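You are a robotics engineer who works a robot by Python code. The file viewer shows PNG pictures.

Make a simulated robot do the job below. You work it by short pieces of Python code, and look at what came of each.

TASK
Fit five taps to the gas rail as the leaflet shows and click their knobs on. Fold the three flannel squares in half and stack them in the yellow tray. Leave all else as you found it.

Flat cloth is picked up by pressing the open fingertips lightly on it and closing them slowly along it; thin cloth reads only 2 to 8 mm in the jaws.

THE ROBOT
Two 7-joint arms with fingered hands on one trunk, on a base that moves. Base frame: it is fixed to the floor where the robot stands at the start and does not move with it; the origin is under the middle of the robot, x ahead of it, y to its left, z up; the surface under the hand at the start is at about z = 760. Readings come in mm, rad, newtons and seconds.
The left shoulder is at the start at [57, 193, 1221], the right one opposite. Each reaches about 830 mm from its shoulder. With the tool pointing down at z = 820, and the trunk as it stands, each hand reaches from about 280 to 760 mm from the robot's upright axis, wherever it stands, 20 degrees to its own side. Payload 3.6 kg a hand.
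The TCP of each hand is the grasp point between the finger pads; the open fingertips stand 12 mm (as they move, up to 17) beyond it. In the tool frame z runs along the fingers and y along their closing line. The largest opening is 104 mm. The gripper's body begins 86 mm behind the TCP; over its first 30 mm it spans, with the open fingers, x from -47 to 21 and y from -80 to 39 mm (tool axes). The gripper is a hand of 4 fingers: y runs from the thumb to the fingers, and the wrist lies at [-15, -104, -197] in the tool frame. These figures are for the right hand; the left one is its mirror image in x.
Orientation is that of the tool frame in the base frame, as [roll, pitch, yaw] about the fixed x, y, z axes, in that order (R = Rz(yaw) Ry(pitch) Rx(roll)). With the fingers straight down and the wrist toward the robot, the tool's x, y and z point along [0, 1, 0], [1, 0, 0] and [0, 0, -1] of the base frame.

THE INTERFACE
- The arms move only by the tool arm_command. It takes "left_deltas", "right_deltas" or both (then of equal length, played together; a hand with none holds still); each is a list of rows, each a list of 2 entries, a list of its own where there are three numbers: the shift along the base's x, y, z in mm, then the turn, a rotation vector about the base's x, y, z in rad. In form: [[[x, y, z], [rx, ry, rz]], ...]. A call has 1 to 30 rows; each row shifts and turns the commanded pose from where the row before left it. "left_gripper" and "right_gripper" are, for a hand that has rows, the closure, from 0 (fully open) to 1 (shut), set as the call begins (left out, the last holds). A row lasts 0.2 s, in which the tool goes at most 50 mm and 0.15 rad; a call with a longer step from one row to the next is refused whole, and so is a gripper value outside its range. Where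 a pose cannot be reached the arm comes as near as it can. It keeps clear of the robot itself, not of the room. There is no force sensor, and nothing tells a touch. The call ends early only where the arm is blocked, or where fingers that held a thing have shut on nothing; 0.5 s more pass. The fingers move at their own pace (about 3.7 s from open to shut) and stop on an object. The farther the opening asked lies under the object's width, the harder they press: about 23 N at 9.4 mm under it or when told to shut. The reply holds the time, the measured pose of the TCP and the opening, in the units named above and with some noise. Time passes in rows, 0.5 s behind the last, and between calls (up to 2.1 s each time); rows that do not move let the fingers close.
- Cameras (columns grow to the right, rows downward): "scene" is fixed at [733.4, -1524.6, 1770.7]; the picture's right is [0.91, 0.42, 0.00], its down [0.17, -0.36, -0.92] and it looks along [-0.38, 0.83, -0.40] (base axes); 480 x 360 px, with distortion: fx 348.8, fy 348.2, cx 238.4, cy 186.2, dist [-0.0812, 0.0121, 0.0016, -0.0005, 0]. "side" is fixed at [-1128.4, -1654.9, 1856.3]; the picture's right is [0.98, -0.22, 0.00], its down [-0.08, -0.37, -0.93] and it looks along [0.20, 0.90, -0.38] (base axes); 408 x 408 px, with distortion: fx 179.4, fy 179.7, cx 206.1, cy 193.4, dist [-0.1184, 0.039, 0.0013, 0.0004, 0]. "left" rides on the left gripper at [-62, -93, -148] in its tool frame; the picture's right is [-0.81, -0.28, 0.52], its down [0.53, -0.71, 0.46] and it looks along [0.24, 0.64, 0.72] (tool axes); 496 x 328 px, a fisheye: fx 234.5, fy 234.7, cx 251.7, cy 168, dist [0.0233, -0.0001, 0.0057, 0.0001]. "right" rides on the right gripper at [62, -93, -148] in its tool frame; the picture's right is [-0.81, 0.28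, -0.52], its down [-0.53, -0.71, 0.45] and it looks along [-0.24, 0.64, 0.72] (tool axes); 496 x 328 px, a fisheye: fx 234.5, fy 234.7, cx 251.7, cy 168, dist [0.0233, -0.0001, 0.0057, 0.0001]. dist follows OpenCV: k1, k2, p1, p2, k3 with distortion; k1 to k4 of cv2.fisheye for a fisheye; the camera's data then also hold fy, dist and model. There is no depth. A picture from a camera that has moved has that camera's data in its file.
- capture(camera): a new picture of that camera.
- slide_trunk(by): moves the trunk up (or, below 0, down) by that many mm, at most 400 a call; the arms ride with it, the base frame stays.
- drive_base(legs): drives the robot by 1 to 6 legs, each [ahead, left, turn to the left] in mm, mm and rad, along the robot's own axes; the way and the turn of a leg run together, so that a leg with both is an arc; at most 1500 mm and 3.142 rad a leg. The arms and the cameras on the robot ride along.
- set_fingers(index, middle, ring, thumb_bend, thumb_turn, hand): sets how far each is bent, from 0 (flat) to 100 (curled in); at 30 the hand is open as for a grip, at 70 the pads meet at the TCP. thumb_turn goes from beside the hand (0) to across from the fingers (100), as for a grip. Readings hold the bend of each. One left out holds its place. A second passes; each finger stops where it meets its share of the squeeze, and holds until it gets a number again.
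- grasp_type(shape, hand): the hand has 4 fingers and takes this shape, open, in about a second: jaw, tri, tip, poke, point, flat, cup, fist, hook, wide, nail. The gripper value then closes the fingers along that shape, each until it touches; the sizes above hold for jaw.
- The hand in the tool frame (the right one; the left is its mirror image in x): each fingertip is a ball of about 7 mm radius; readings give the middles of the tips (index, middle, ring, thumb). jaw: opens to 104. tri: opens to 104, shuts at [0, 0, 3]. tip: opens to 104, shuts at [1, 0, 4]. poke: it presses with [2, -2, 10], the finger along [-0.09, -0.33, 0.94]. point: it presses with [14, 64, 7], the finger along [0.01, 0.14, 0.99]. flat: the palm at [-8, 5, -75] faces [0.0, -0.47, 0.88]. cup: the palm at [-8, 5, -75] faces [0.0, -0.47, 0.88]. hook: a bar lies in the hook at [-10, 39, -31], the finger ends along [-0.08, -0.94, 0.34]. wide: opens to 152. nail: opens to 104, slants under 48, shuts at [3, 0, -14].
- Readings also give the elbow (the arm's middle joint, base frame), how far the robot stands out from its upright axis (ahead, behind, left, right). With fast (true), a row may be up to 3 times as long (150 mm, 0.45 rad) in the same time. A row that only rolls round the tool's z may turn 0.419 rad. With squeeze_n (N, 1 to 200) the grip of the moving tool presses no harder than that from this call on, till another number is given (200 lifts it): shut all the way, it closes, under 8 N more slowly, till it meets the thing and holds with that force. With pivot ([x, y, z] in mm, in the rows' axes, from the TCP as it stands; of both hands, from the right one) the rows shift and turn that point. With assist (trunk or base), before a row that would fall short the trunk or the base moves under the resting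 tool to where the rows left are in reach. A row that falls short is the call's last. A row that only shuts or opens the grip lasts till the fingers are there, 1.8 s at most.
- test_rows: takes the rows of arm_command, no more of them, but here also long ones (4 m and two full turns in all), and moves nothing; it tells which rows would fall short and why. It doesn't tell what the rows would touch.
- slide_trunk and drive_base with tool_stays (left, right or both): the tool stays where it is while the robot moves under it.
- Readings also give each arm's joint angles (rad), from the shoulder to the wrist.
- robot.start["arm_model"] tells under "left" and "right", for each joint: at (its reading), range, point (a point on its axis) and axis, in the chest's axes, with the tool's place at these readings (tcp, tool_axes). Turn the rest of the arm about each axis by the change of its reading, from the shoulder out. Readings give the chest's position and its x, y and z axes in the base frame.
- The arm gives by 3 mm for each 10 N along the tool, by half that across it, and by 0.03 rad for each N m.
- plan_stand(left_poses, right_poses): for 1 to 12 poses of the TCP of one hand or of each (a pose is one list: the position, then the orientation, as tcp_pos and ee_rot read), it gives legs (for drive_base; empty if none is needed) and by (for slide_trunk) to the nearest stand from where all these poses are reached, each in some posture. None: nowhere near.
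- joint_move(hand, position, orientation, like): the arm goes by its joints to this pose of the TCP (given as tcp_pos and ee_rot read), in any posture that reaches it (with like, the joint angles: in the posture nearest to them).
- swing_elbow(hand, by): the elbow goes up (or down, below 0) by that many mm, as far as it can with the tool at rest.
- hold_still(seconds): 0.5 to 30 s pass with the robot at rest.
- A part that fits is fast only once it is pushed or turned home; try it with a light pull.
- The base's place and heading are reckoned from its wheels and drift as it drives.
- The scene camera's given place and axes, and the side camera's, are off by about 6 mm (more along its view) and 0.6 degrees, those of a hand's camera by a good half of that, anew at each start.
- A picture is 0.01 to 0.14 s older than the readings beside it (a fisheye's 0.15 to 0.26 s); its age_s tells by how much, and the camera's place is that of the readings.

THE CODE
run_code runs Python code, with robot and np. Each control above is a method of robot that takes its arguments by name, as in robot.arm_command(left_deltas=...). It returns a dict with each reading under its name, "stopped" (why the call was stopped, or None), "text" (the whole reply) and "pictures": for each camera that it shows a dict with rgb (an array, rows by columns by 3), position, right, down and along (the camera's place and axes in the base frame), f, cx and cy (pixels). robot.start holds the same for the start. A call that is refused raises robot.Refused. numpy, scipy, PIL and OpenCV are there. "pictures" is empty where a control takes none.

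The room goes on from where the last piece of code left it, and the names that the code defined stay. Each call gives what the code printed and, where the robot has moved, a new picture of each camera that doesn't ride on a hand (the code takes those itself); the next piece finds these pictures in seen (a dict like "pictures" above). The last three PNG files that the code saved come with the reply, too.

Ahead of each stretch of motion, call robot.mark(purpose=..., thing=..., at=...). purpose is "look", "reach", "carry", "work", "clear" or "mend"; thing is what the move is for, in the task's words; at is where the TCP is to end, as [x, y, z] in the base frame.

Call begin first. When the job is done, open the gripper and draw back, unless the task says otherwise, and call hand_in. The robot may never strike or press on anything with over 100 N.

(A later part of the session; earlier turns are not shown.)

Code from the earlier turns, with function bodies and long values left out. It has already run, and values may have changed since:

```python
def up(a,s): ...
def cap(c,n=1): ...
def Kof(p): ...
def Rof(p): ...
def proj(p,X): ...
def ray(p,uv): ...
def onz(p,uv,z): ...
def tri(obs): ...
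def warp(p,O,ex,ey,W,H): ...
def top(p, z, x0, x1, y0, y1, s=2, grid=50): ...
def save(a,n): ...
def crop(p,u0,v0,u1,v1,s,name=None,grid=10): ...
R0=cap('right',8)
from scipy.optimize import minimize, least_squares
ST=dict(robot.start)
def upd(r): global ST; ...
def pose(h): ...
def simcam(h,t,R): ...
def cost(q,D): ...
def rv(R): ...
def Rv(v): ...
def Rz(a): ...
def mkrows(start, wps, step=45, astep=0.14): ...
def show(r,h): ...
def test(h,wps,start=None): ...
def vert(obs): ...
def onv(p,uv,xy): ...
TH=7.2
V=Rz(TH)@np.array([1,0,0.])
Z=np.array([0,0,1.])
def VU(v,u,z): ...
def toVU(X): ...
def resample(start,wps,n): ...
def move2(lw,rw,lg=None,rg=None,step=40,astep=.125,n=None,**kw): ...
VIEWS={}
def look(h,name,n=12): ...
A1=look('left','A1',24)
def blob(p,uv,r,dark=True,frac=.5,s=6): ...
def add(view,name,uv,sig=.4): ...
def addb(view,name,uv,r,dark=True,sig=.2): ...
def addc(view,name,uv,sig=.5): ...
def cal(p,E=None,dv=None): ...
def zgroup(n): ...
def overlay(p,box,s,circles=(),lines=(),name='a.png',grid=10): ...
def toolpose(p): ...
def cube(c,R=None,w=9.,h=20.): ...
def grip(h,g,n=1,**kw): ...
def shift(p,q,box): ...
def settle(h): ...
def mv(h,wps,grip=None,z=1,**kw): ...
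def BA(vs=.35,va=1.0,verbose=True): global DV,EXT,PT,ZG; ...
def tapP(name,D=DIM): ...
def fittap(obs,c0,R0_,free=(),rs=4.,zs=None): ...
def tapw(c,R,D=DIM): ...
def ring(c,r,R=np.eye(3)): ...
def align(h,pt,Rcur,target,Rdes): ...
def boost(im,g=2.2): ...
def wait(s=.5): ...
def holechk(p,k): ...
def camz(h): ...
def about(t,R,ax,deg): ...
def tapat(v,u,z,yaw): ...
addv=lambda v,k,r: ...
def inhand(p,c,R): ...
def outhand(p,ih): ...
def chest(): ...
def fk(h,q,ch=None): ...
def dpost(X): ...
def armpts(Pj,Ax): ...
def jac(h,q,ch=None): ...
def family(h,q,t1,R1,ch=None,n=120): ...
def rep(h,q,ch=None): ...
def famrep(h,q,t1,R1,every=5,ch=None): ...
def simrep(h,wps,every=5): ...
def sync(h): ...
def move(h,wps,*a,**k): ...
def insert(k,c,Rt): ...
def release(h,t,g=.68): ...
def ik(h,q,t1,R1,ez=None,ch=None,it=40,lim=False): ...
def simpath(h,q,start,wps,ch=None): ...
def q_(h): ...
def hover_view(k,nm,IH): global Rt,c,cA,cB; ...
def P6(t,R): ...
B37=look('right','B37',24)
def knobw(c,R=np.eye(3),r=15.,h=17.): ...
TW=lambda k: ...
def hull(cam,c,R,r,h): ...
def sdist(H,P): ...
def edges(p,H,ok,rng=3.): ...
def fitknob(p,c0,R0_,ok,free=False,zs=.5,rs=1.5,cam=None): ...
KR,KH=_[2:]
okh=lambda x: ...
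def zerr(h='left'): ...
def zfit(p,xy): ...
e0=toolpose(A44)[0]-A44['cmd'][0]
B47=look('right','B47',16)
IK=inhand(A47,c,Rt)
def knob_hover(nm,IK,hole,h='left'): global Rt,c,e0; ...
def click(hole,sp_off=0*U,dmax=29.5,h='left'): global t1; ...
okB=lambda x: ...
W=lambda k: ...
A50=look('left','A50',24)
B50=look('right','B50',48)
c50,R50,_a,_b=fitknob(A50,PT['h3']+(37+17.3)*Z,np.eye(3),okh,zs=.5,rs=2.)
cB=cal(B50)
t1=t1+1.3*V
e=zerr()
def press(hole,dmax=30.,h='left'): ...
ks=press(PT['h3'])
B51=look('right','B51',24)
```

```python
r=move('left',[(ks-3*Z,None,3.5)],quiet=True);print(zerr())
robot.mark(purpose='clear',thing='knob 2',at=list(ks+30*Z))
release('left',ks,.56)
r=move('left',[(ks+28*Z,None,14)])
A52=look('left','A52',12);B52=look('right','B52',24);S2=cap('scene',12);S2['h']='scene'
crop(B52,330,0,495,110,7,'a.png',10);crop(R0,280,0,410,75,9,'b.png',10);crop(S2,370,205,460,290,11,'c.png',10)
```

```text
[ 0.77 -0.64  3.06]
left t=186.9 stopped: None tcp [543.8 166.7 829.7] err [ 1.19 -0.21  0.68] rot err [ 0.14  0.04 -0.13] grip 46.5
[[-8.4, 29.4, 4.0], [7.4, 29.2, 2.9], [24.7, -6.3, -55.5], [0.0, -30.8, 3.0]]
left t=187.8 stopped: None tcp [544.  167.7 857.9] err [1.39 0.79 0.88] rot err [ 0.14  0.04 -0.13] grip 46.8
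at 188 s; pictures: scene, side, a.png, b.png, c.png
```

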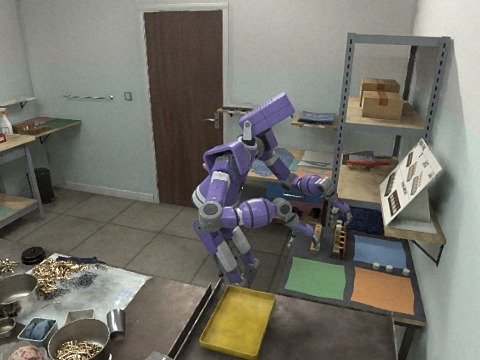

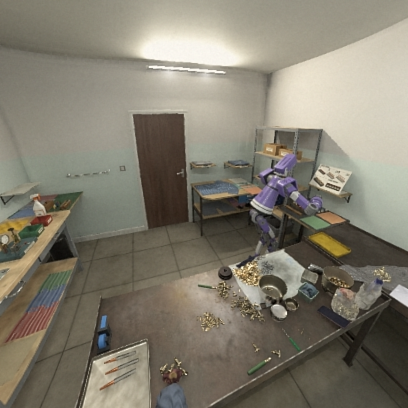

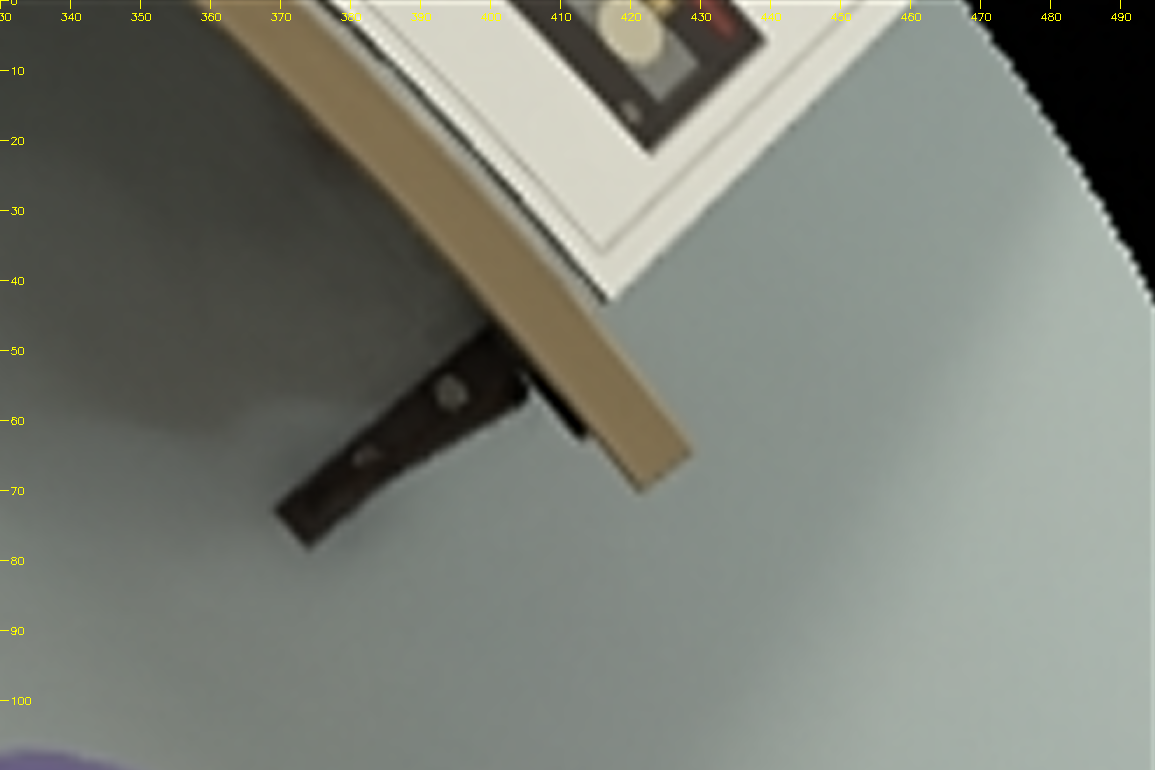

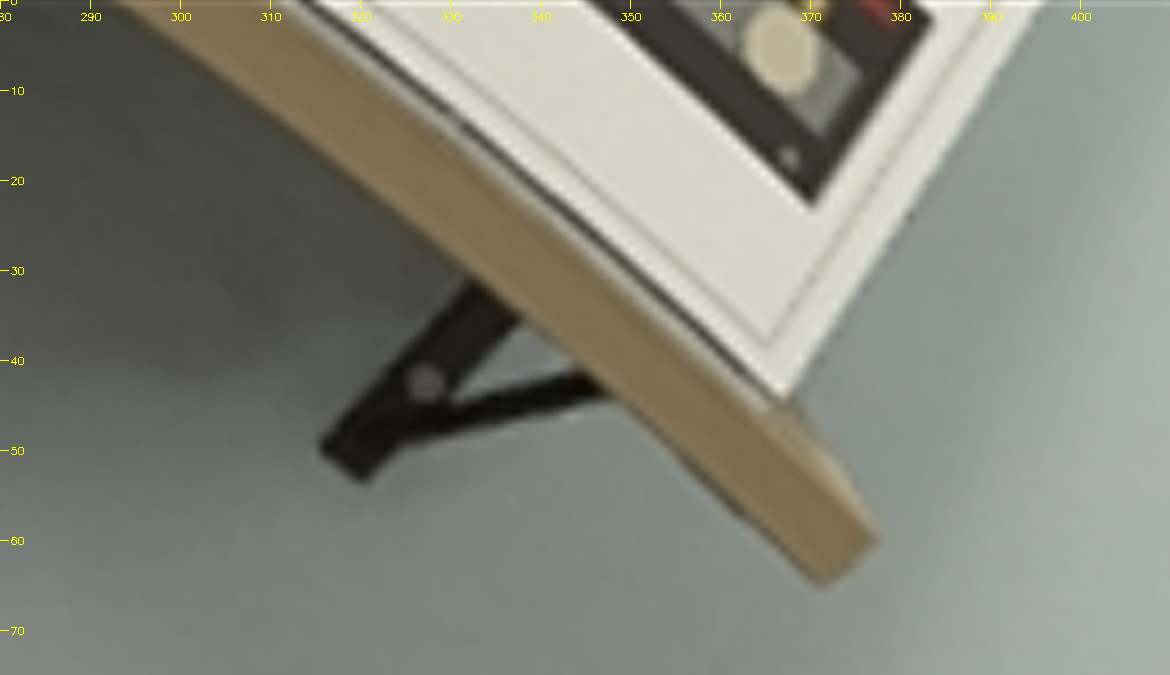

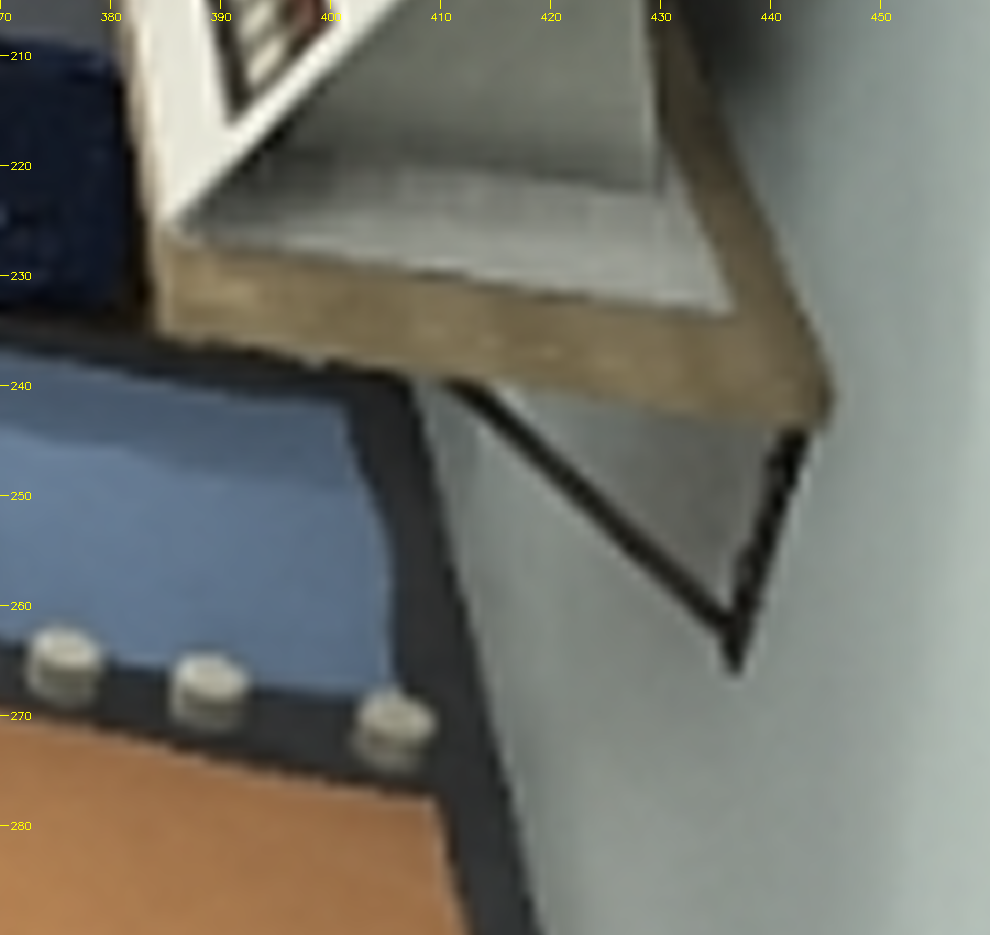

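```python
crop(S2,180,270,300,360,10,'a.png',10);crop(A1,200,0,370,70,7.5,'b.png',10);crop(cap('side',16),295,222,365,265,18,'c.png',5)
```

```text
at 188 s; pictures: a.png, b.png, c.png
```

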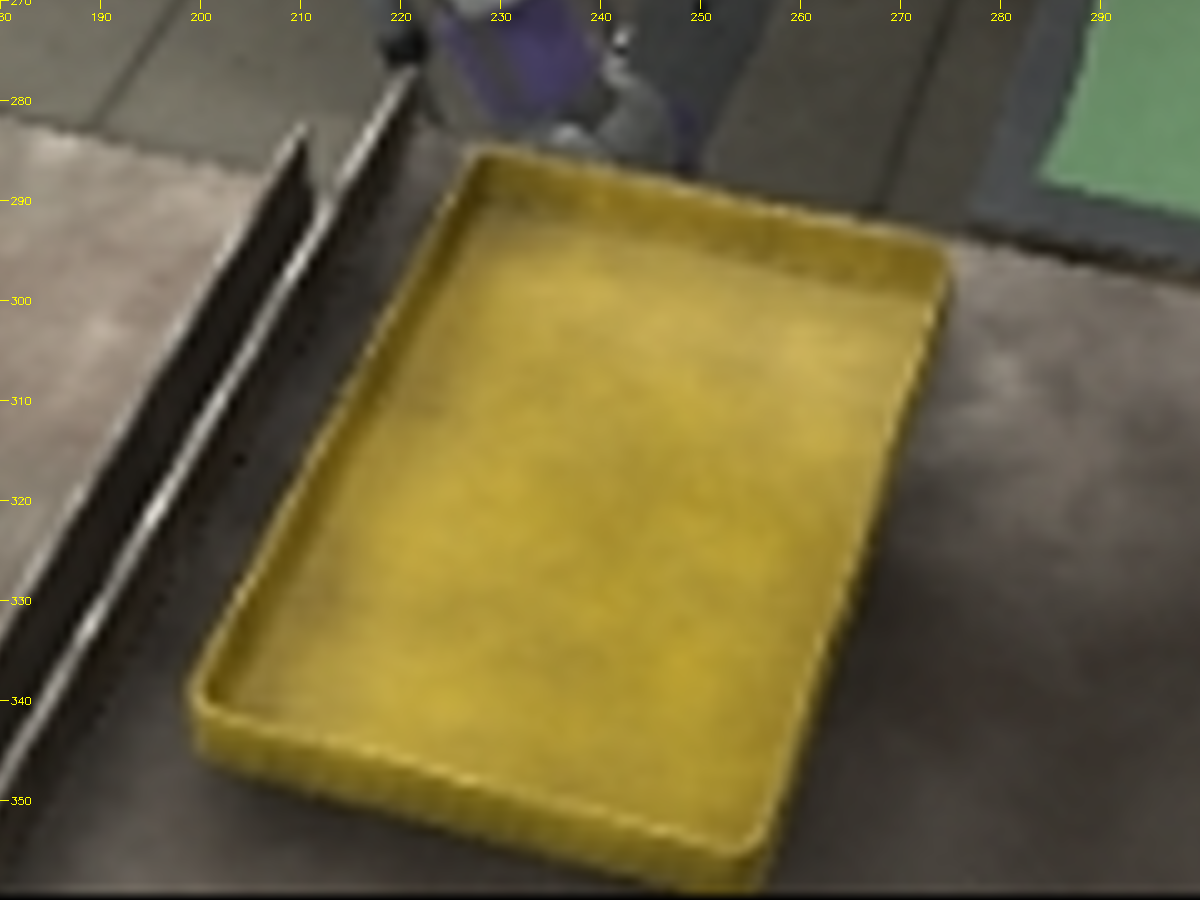

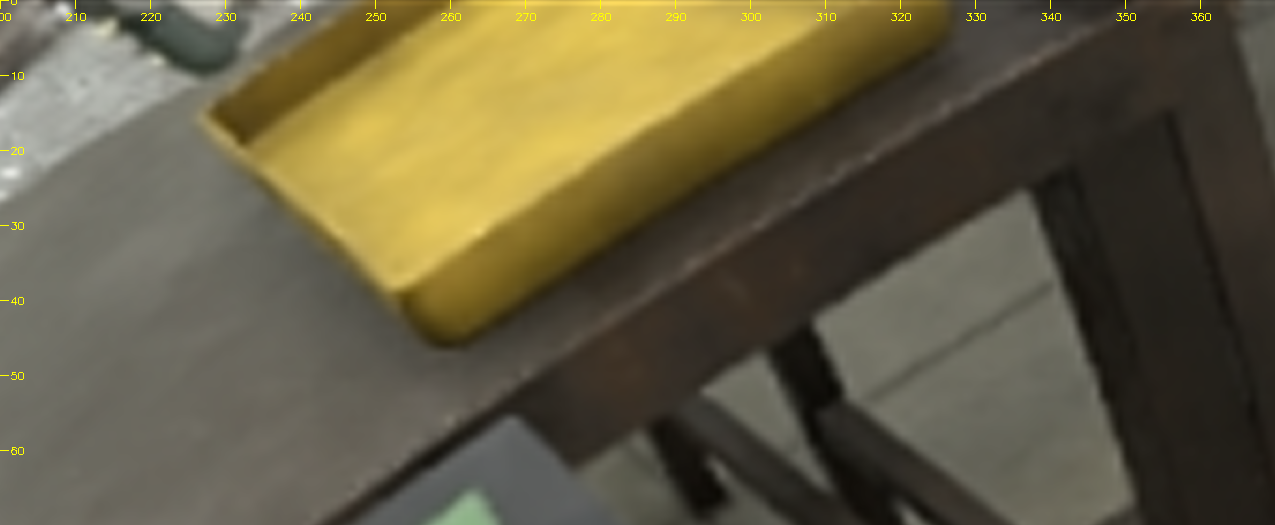

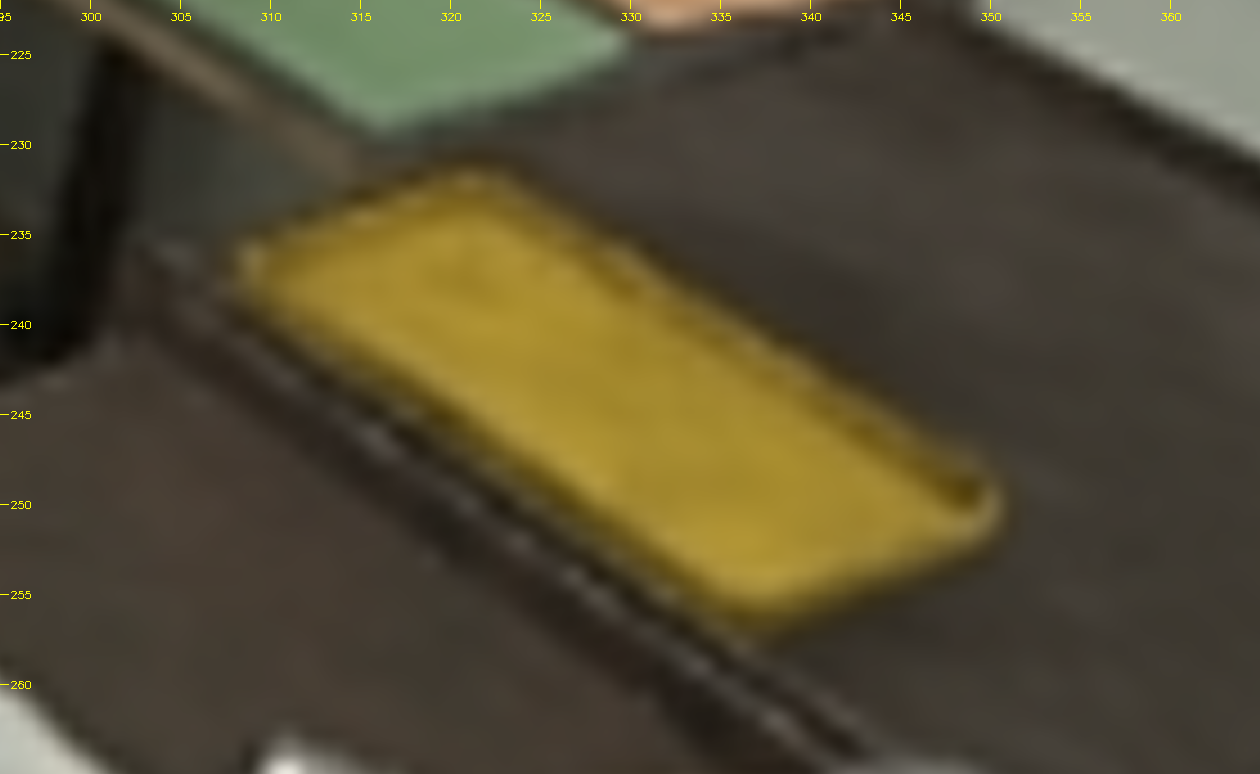

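```python
import inspect
print(ST.keys())
print({k:np.round(toVU(v),1) for k,v in PT.items()})
```

```text
up (a, s)
cap (c, n=1)
Kof (p)
Rof (p)
proj (p, X)
ray (p, uv)
onz (p, uv, z)
tri (obs)
warp (p, O, ex, ey, W, H)
top (p, z, x0, x1, y0, y1, s=2, grid=50)
save (a, n)
crop (p, u0, v0, u1, v1, s, name=None, grid=10)
minimize (fun, x0, args=(), method=None, jac=None, hess=None, hessp=None, bounds=None, constraints=(), tol=None, callback=None, options=None)
least_squares (fun, x0, jac='2-point', bounds=(-inf, inf), method='trf', ftol=1e-08, xtol=1e-08, gtol=1e-08, x_scale=None, loss='linear', f_scale=1.0, diff_step=None, tr_solver=None, tr_options=None, jac_sparsity=None, max_nfev=None, verbose=0, args=(), kwargs=None, callback=None, workers=None)
upd (r)
pose (h)
simcam (h, t, R)
edt (input, sampling=None, return_distances=True, return_indices=False, distances=None, indices=None)
map_coordinates (input, coordinates, output=None, order=3, mode='constant', cval=0.0, prefilter=True)
cost (q, D)
rv (R)
Rv (v)
Rz (a)
mkrows (start, wps, step=45, astep=0.14)
show (r, h)
test (h, wps, start=None)
vert (obs)
onv (p, uv, xy)
VU (v, u, z)
toVU (X)
resample (start, wps, n)
move2 (lw, rw, lg=None, rg=None, step=40, astep=0.125, n=None, **kw)
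look (h, name, n=12)
blob (p, uv, r, dark=True, frac=0.5, s=6)
add (view, name, uv, sig=0.4)
addb (view, name, uv, r, dark=True, sig=0.2)
addc (view, name, uv, sig=0.5)
cal (p, E=None, dv=None)
zgroup (n)
BA (vs=0.35, va=1.0, verbose=True)
overlay (p, box, s, circles=(), lines=(), name='a.png', grid=10)
toolpose (p)
cube (c, R=None, w=9.0, h=20.0)
grip (h, g, n=1, **kw)
shift (p, q, box)
settle (h)
mv (h, wps, grip=None, z=1, **kw)
tapP (name, D={'w': 9.0, 'H': 22.0, 'S': 14.6, 'P': 14.5, 'N': 35.5, 'nz': 8.0})
fittap (obs, c0, R0_, free=(), rs=4.0, zs=None)
tapw (c, R, D={'w': 9.0, 'H': 22.0, 'S': 14.6, 'P': 14.5, 'N': 35.5, 'nz': 8.0})
ring (c, r, R=array([[1., 0., 0.],
       [0., 1., 0.],
       [0., 0., 1.]]))
align (h, pt, Rcur, target, Rdes)
boost (im, g=2.2)
wait (s=0.5)
holechk (p, k)
camz (h)
W (k)
about (t, R, ax, deg)
tapat (v, u, z, yaw)
addv (v, k, r)
inhand (p, c, R)
outhand (p, ih)
chest ()
fk (h, q, ch=None)
dpost (X)
armpts (Pj, Ax)
jac (h, q, ch=None)
ik (h, q, t1, R1, ez=None, ch=None, it=40, lim=False)
family (h, q, t1, R1, ch=None, n=120)
rep (h, q, ch=None)
famrep (h, q, t1, R1, every=5, ch=None)
simpath (h, q, start, wps, ch=None)
simrep (h, wps, every=5)
sync (h)
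_move (h, wps, grip=None, step=45, astep=0.14, quiet=False, **kw)
insert (k, c, Rt)
release (h, t, g=0.68)
q_ (h)
hover_view (k, nm, IH)
P6 (t, R)
knobw (c, R=array([[1., 0., 0.],
       [0., 1., 0.],
       [0., 0., 1.]]), r=15.0, h=17.0)
TW (k)
hull (cam, c, R, r, h)
sdist (H, P)
edges (p, H, ok, rng=3.0)
fitknob (p, c0, R0_, ok, free=False, zs=0.5, rs=1.5, cam=None)
okh (x)
zerr (h='left')
zfit (p, xy)
knob_hover (nm, IK, hole, h='left')
click (hole, sp_off=array([-0.,  0.,  0.]), dmax=29.5, h='left')
okB (x)
press (hole, dmax=30.0, h='left')
dict_keys(['stopped', 'text', 'time', 'left_tcp_pos', 'left_ee_rot', 'left_grip_width', 'left_shape', 'left_bend', 'left_fingertips', 'left_joint angles', 'left_elbow', 'right_tcp_pos', 'right_ee_rot', 'right_grip_width', 'right_shape', 'right_bend', 'right_fingertips', 'right_joint angles', 'right_elbow', 'trunk travel left (down, up)', 'robot x, y, heading', 'stands out', 'chest position', 'chest axes', 'pictures', 'arm_model', "right joints allow a turn about the tool's z of", "left joints allow a turn about the tool's z of", 'taken', 'stopped in row 22 (left hand)'])
{'b_fl': array([900.8, 158.9, 762. ]), 'b_fr': array([903.1, -90.5, 761.7]), 'b_nl': array([646.8, 159.5, 761.8]), 'b_nr': array([649.2, -89.8, 761.7]), 'g_fl': array([ 609.4, -150.1,  761.9]), 'g_nl': array([ 356.7, -154. ,  761.9]), 'g_nr': array([ 362.1, -405.7,  761.9]), 'h0': array([562.4, -65.2, 792.2]), 'h1': array([562.1, -11.3, 792.2]), 'h2': array([561.8,  42.7, 792.2]), 'h3': array([561.5,  96.7, 792.2]), 'h4': array([561.2, 150.6, 792.2]), 'k0': array([ 441.9, -125. ,  778. ]), 'k1': array([369.3, -19.4, 778. ]), 'k2': array([ 756.1, -118.2,  778. ]), 'k3': array([ 816.9, -119.7,  778. ]), 'k4': array([ 891.4, -125.4,  778. ]), 'o_fl': array([ 909.5,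 -158.9,  762. ]), 'o_fr': array([ 896.4, -408.4,  761.9]), 'o_nl': array([ 655.8, -143.7,  761.8]), 'o_nr': array([ 646.3, -393.2,  761.9]), 's0': array([451.3, -65.3, 819.1]), 's1': array([452.2, -11.8, 819.1]), 's2': array([451.6,  42.2, 819.1]), 's3': array([451.3,  96.3, 819.1]), 's4': array([450.5, 148.1, 819.1]), 't0a': array([459.7, -57.3, 803.5]), 't0b': array([462. , -75.6, 803.5]), 't0c': array([442.9, -75.2, 803.5]), 't0d': array([442.9, -56.4, 803.5]), 't1a': array([461.3,  -2.9, 803.5]), 't1b': array([461.2, -21.3, 803.5]), 't1c': array([442.6, -21. , 803.5]), 't1d': array([443. ,  -2.5, 803.5]), 't2a': array([461.8,  50.9, 803.5]), 't2b': array([460.8,  32.5, 803.5]), 't2c': array([442.5,  32.8, 803.5]), 't2d': array([442. ,  52. , 803.5])}
at 188 s; pictures: none, as the robot has not moved
```

```python
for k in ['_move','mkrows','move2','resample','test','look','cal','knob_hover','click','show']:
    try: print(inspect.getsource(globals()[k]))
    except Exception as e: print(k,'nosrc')
print({k:v for k,v in ST.items() if k not in('text','arm_model','pictures')})
print(IK if 'IK' in globals() else None, e0, KR,KH)
S=cap('scene',8);D=cap('side',8)
save(up(S['rgb'],2),'a.png');save(up(D['rgb'],2),'b.png')
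```

```text
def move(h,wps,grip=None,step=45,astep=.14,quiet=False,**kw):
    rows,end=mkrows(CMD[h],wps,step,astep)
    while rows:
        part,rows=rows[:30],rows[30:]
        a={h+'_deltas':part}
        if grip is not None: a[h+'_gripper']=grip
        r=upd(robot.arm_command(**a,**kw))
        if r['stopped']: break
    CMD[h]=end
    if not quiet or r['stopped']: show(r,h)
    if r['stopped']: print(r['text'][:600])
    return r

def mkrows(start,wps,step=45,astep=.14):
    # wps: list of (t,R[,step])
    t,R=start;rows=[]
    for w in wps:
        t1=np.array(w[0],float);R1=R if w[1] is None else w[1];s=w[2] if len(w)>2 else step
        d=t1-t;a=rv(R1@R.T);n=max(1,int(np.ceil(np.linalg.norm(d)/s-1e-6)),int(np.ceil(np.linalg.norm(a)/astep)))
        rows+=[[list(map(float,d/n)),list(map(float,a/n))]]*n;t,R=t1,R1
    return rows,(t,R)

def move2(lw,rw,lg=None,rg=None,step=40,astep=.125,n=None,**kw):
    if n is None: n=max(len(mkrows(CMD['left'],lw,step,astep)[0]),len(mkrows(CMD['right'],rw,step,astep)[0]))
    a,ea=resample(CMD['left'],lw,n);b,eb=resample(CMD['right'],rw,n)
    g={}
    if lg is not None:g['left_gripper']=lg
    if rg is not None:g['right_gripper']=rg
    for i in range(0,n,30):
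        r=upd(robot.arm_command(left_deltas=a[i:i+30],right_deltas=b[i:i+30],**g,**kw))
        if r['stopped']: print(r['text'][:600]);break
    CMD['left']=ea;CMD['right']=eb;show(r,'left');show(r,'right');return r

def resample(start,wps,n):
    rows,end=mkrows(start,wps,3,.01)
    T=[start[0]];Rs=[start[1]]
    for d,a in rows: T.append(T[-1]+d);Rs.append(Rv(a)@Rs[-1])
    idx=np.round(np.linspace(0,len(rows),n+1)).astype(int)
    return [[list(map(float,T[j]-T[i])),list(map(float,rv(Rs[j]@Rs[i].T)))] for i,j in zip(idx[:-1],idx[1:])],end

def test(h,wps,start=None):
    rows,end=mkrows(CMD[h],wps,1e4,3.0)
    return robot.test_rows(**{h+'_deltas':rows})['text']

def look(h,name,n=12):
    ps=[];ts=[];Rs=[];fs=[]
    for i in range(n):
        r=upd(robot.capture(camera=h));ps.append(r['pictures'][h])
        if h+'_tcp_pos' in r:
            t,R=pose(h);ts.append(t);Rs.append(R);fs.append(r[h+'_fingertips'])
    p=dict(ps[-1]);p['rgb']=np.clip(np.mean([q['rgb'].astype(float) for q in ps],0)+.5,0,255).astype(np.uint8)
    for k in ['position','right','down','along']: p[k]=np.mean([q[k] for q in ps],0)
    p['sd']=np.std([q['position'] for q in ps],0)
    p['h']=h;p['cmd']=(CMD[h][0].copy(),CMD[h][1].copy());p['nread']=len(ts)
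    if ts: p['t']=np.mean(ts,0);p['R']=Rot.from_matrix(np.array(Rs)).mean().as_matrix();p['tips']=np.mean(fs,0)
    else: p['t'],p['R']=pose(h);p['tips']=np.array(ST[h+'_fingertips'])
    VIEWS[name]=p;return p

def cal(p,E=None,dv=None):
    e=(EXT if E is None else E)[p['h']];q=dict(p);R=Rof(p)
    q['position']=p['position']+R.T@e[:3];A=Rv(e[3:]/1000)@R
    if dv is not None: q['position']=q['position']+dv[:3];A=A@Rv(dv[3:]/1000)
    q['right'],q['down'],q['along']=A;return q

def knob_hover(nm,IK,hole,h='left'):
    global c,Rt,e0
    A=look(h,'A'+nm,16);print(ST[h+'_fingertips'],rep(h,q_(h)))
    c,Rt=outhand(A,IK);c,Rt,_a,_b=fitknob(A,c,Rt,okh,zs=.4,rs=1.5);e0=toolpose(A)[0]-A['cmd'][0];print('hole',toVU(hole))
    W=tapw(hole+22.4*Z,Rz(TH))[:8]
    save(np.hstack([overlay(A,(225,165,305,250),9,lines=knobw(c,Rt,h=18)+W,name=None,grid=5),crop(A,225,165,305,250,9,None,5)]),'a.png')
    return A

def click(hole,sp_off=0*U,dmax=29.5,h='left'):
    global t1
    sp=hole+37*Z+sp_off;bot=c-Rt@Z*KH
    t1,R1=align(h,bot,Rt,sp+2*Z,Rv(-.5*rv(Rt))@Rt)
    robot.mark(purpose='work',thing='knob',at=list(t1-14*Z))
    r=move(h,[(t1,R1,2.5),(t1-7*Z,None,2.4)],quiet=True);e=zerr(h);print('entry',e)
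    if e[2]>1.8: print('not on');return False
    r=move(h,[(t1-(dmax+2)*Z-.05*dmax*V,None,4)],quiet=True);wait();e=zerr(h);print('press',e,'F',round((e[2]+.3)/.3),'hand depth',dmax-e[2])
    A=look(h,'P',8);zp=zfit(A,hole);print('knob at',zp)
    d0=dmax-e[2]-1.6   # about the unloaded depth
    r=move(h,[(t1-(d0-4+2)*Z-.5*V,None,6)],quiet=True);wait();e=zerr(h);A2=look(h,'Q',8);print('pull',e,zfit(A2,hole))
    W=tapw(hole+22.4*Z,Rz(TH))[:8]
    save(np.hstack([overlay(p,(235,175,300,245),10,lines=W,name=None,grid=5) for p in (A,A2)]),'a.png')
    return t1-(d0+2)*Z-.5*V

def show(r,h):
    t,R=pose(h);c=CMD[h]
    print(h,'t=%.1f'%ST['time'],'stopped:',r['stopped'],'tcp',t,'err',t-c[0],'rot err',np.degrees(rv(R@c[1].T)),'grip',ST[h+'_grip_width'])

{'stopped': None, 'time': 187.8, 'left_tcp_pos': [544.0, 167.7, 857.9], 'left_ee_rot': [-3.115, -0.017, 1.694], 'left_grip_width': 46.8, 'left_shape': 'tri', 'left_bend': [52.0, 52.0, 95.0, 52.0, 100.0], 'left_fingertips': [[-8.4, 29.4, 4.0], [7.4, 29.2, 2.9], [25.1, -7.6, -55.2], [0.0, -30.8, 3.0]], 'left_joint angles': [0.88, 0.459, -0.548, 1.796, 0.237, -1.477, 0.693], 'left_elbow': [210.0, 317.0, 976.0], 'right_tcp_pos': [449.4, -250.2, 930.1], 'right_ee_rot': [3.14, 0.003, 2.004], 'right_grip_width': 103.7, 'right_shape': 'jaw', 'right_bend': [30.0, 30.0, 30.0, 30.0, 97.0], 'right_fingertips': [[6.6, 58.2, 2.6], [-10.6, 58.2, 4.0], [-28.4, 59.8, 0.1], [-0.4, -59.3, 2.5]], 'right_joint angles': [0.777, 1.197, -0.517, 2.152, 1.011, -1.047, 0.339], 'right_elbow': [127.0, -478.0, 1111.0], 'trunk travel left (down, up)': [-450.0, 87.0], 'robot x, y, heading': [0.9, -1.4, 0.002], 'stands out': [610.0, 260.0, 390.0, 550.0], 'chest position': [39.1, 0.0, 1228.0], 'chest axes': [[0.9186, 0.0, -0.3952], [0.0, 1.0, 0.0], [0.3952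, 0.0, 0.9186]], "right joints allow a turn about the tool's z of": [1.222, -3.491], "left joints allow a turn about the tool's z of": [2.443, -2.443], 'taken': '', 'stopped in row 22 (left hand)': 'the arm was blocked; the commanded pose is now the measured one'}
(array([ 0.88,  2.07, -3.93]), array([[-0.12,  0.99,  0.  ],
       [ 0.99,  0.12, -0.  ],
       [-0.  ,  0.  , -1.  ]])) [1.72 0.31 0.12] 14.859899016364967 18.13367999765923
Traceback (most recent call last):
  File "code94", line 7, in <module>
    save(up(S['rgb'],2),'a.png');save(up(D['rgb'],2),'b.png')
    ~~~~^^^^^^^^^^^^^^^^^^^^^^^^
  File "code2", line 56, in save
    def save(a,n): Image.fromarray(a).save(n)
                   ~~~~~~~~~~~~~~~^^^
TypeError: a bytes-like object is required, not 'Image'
at 188 s; pictures: none, as the robot has not moved
```

```python
S['h']='scene';D['h']='side'
crop(S,0,0,480,360,2.5,'a.png',40);crop(D,100,100,408,330,4,'b.png',20)
A=look('right','Rn',8);crop(A,0,0,496,328,2.5,'c.png',40)
print(EXT)
```

```text
{'left': array([ 1.21,  2.04, -3.42,  1.62, -2.22,  1.24]), 'right': array([ 1.02, -0.88,  8.4 , -2.48,  3.49, -0.29]), 'scene': array([0., 0., 0., 0., 0., 0.])}
at 188 s; pictures: a.png, b.png, c.png
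```

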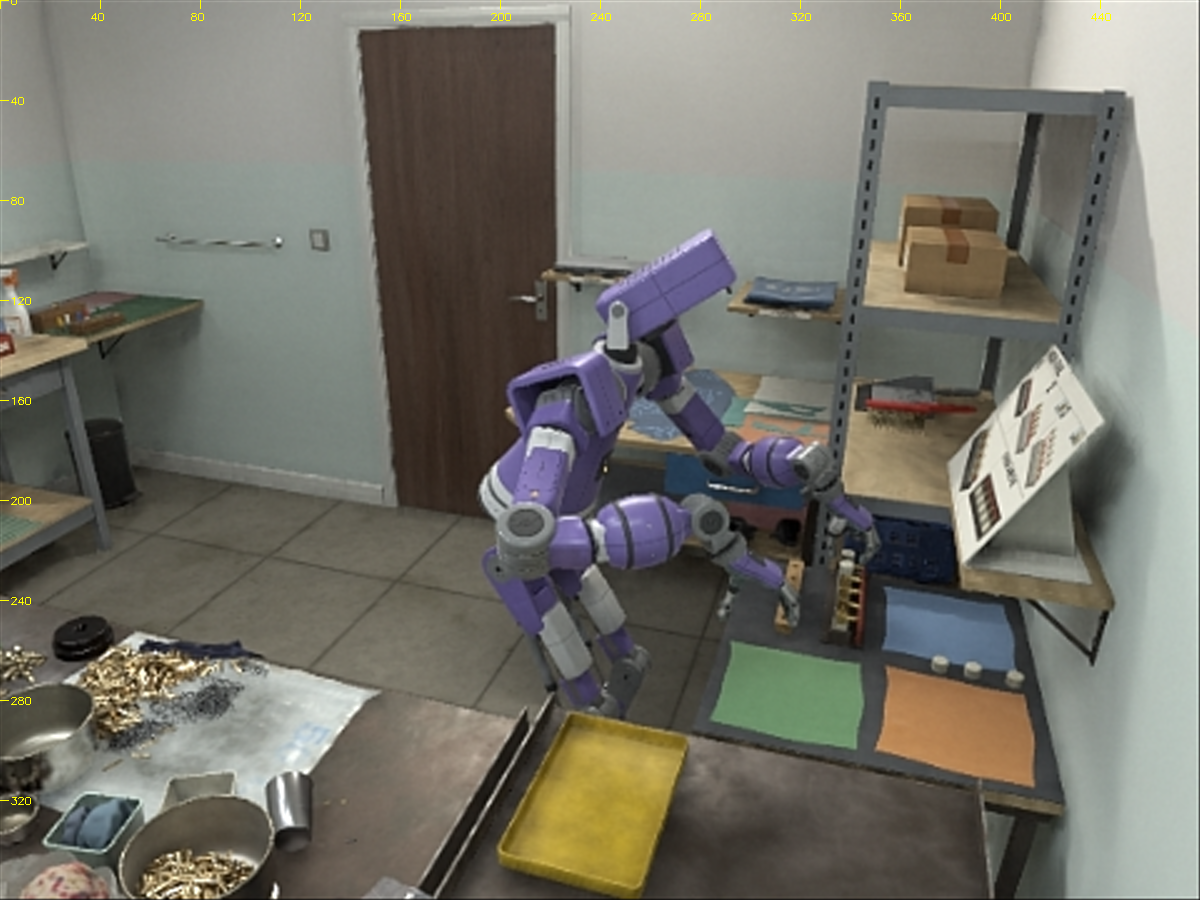

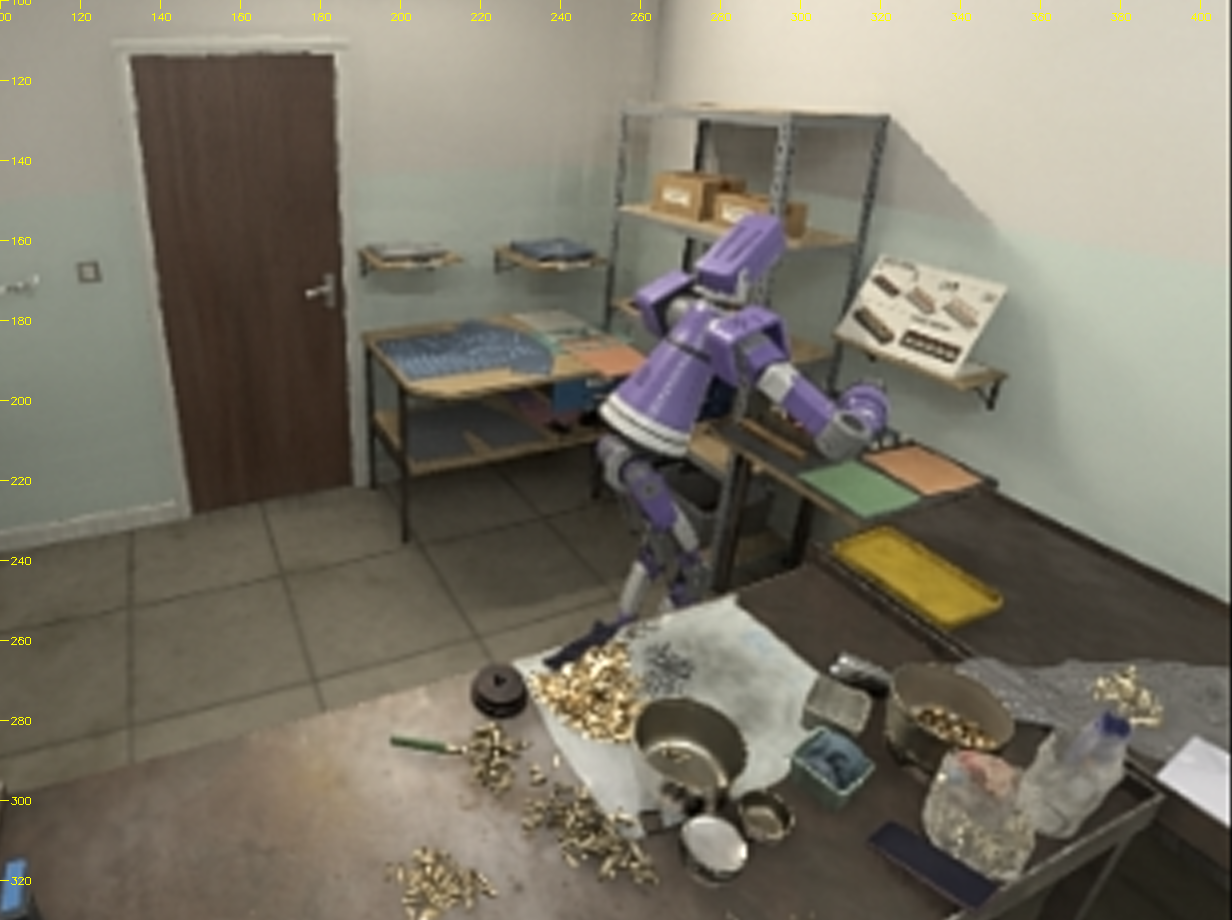

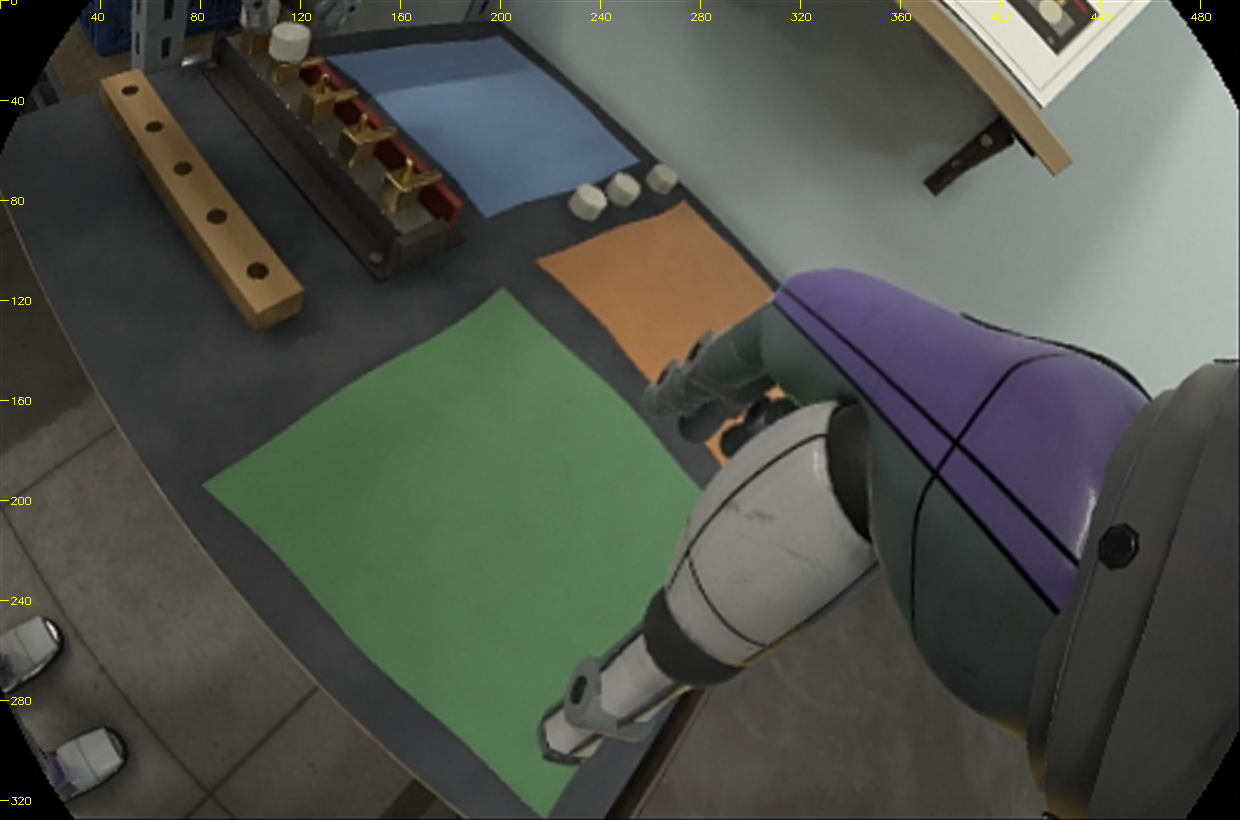

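```python
S=cap('scene',24);D=cap('side',24);S['h']='scene';D['h']='side';VIEWS['S3']=S;VIEWS['D3']=D
EXT['side']=np.zeros(6)
cs=[(PT[k],3) for k in PT if k[0] in 'gob' or k in('k2','k3','k4')]
overlay(S,(270,200,460,340),6.5,circles=cs,name='a.png')
crop(S,180,270,300,360,10,'b.png')
overlay(D,(280,170,365,265),11,circles=cs,name='c.png',grid=5)
```

```text
at 188 s; pictures: a.png, b.png, c.png
```

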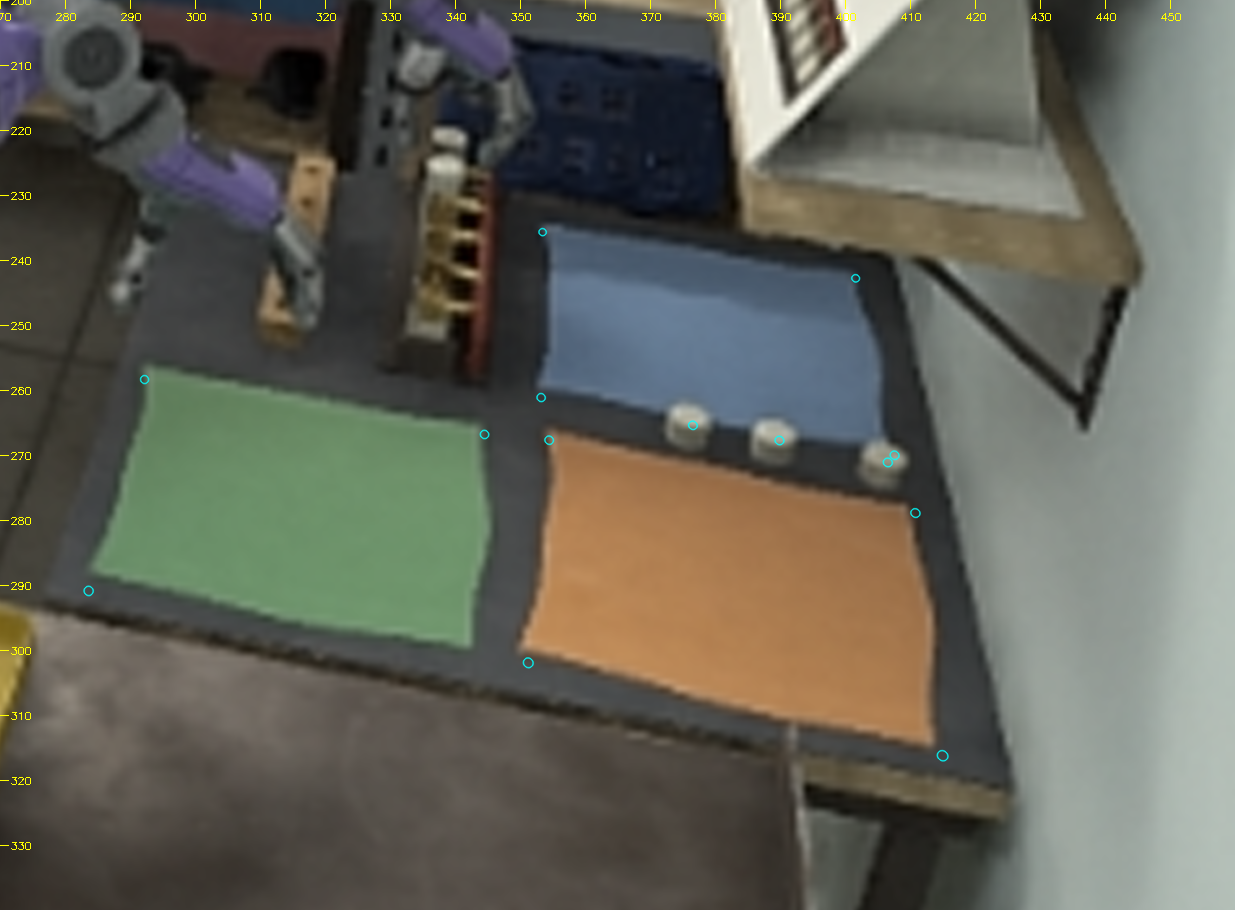

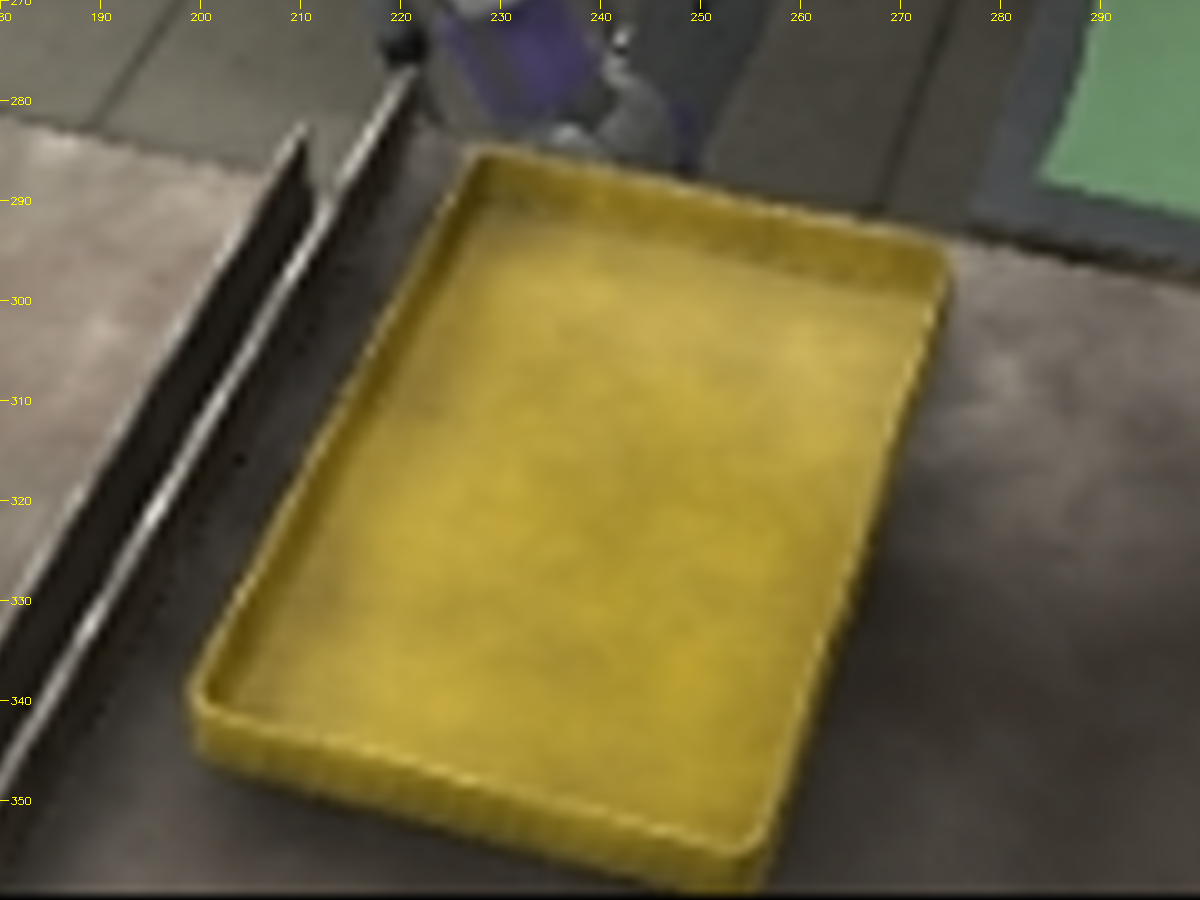

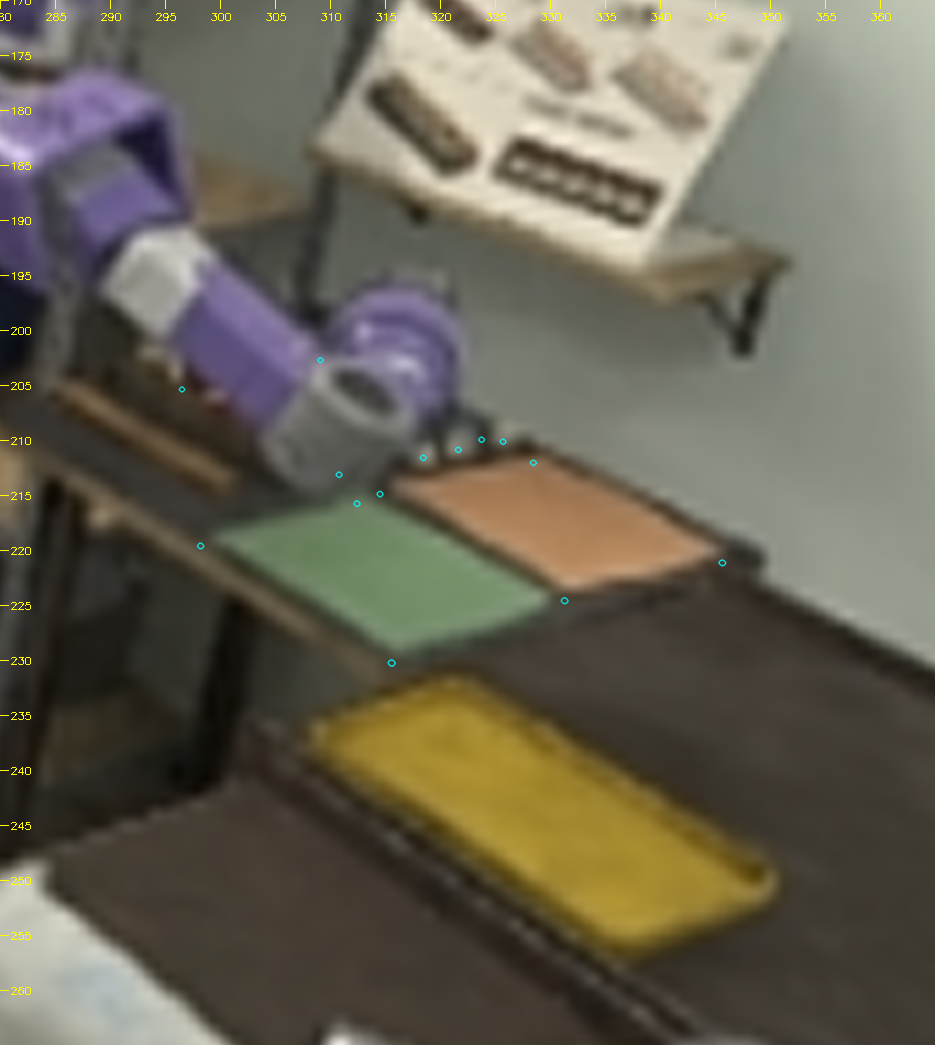

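```python
obsS={'g_nl':(292.5,256.3),'g_fl':(344.3,265.5),'g_nr':(283.8,287.7),'o_nl':(354.5,266.2),'o_fl':(410.2,277.7),'o_nr':(350,300.2),'o_fr':(413.8,314.8),'b_nl':(353.8,234.8),'b_nr':(352.9,259.4),'k2':(376,263.8),'k3':(389.1,266.3),'k4':(405.8,269.4)}
obsD={'g_nl':(299.4,218.8),'g_nr':(316.2,229.7),'o_nr':(331.4,223.8),'o_fr':(345.6,220.2),'o_fl':(328.2,211.3),'o_nl':(315.3,214.1)}
for p,obs in((S,obsS),(D,obsD)):
    def res(x):
        c=cal(p,{p['h']:x});return np.r_[np.concatenate([(proj(c,PT[k][None])[0]-obs[k])/.6 for k in obs]),x[:3]/6,x[3:]/10]
    s=least_squares(res,np.zeros(6));EXT[p['h']]=s.x;print(s.x,np.round(s.fun[:-6].reshape(-1,2)*.6,1).tolist())
cS,cD=cal(S),cal(D)
def T(*o):
    X=tri([(cal(p),uv) for p,uv in o]);return X
B52,R0,A1=VIEWS['B52'],VIEWS['R0'],VIEWS['A1']
for p,h in((R0,'right'),(A1,'left')): p.setdefault('h',h)
for nm,o in {'shelf corner B top':[(B52,(429,64.5)),(R0,(377.7,60))],'shelf corner B bot':[(B52,(421.5,70.5)),(R0,(371.3,65.5))],'bracket':[(B52,(371.5,75.5)),(R0,(317.8,51.5)),(S,(436.8,266))],
   'front corner top':[(B52,(429,64.5)),(R0,(377.7,60)),(S,(384.5,232))],'back corner top':[(B52,(429,64.5)),(R0,(377.7,60)),(S,(445.5,240.5))],
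   'front c S/D':[(S,(384.5,235.5)),(D,(340.3,197.5))],'back c S/D':[(S,(445.5,241)),(D,(352,194))],
   'tray nl':[(S,(227.5,284.3)),(D,(307.5,236.5))],'tray fl':[(S,(275.7,294.5)),(D,(321.5,231)),(A1,(253,39))],'tray fr':[(S,(255.5,356.5)),(D,(351.5,250.5)),(A1,(226.5,15.5))],'tray nr':[(S,(198,340.5)),(D,(337,256))]}.items():
    X=T(*o); X=X[0] if isinstance(X,tuple) else X
    print(nm,toVU(X).round(),[np.round(proj(cal(p),X[None])[0]-uv,1) for p,uv in o])
```

```text
[-0.46  1.58 -6.26  5.51  2.23  8.24] [[-0.3, -0.1], [-0.1, -0.4], [-0.4, 0.7], [-0.4, -0.2], [-0.0, -0.0], [0.6, -0.2], [0.1, -0.1], [-0.3, -0.6], [0.1, 0.1], [0.2, 0.2], [0.3, 0.1], [0.2, 0.5]]
[-2.    0.16 -0.5   1.96  0.85 -3.37] [[-0.8, 0.1], [-0.2, -0.2], [0.3, -0.0], [0.4, 0.1], [0.6, -0.0], [-0.4, 0.1]]
shelf corner B top [ 728. -356. 1090.] [array([ 0.3, -0. ]), array([-0.2,  0.1])]
shelf corner B bot [ 729. -356. 1074.] [array([ 0.2, -0. ]), array([-0.2,  0. ])]
bracket [ 950. -332.  962.] [array([0.1, 0.7]), array([-0.4,  0.4]), array([ 0.3, -0.7])]
front corner top [ 728. -356. 1089.] [array([0. , 0.5]), array([-0.4,  0.7]), array([ 0.2, -0.6])]
back corner top [ 914. -416. 1095.] [array([5.1, 8.6]), array([ -2.1, -16.6]), array([-5.6,  5.9])]
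front c S/D [ 730. -353. 1070.] [array([ 0. , -0.1]), array([0., 0.])]
back c S/D [ 948. -353. 1084.] [array([-0.1,  0.4]), array([-0. , -0.1])]
tray nl [ 133. -486.  786.] [array([-0.1,  0.4]), array([-0. , -0.2])]
tray fl [ 345. -484.  792.] [array([ 0.2, -0.7]), array([0.1, 0.3]), array([ 0.2, -0. ])]
tray fr [ 346. -809.  788.] [array([-0.2,  0.5]), array([ 0.1, -0.4]), array([0.7, 0.2])]
tray nr [ 137. -809.  791.] [array([-0.1,  0.2]), array([-0. , -0.1])]
at 188 s; pictures: none, as the robot has not moved
```

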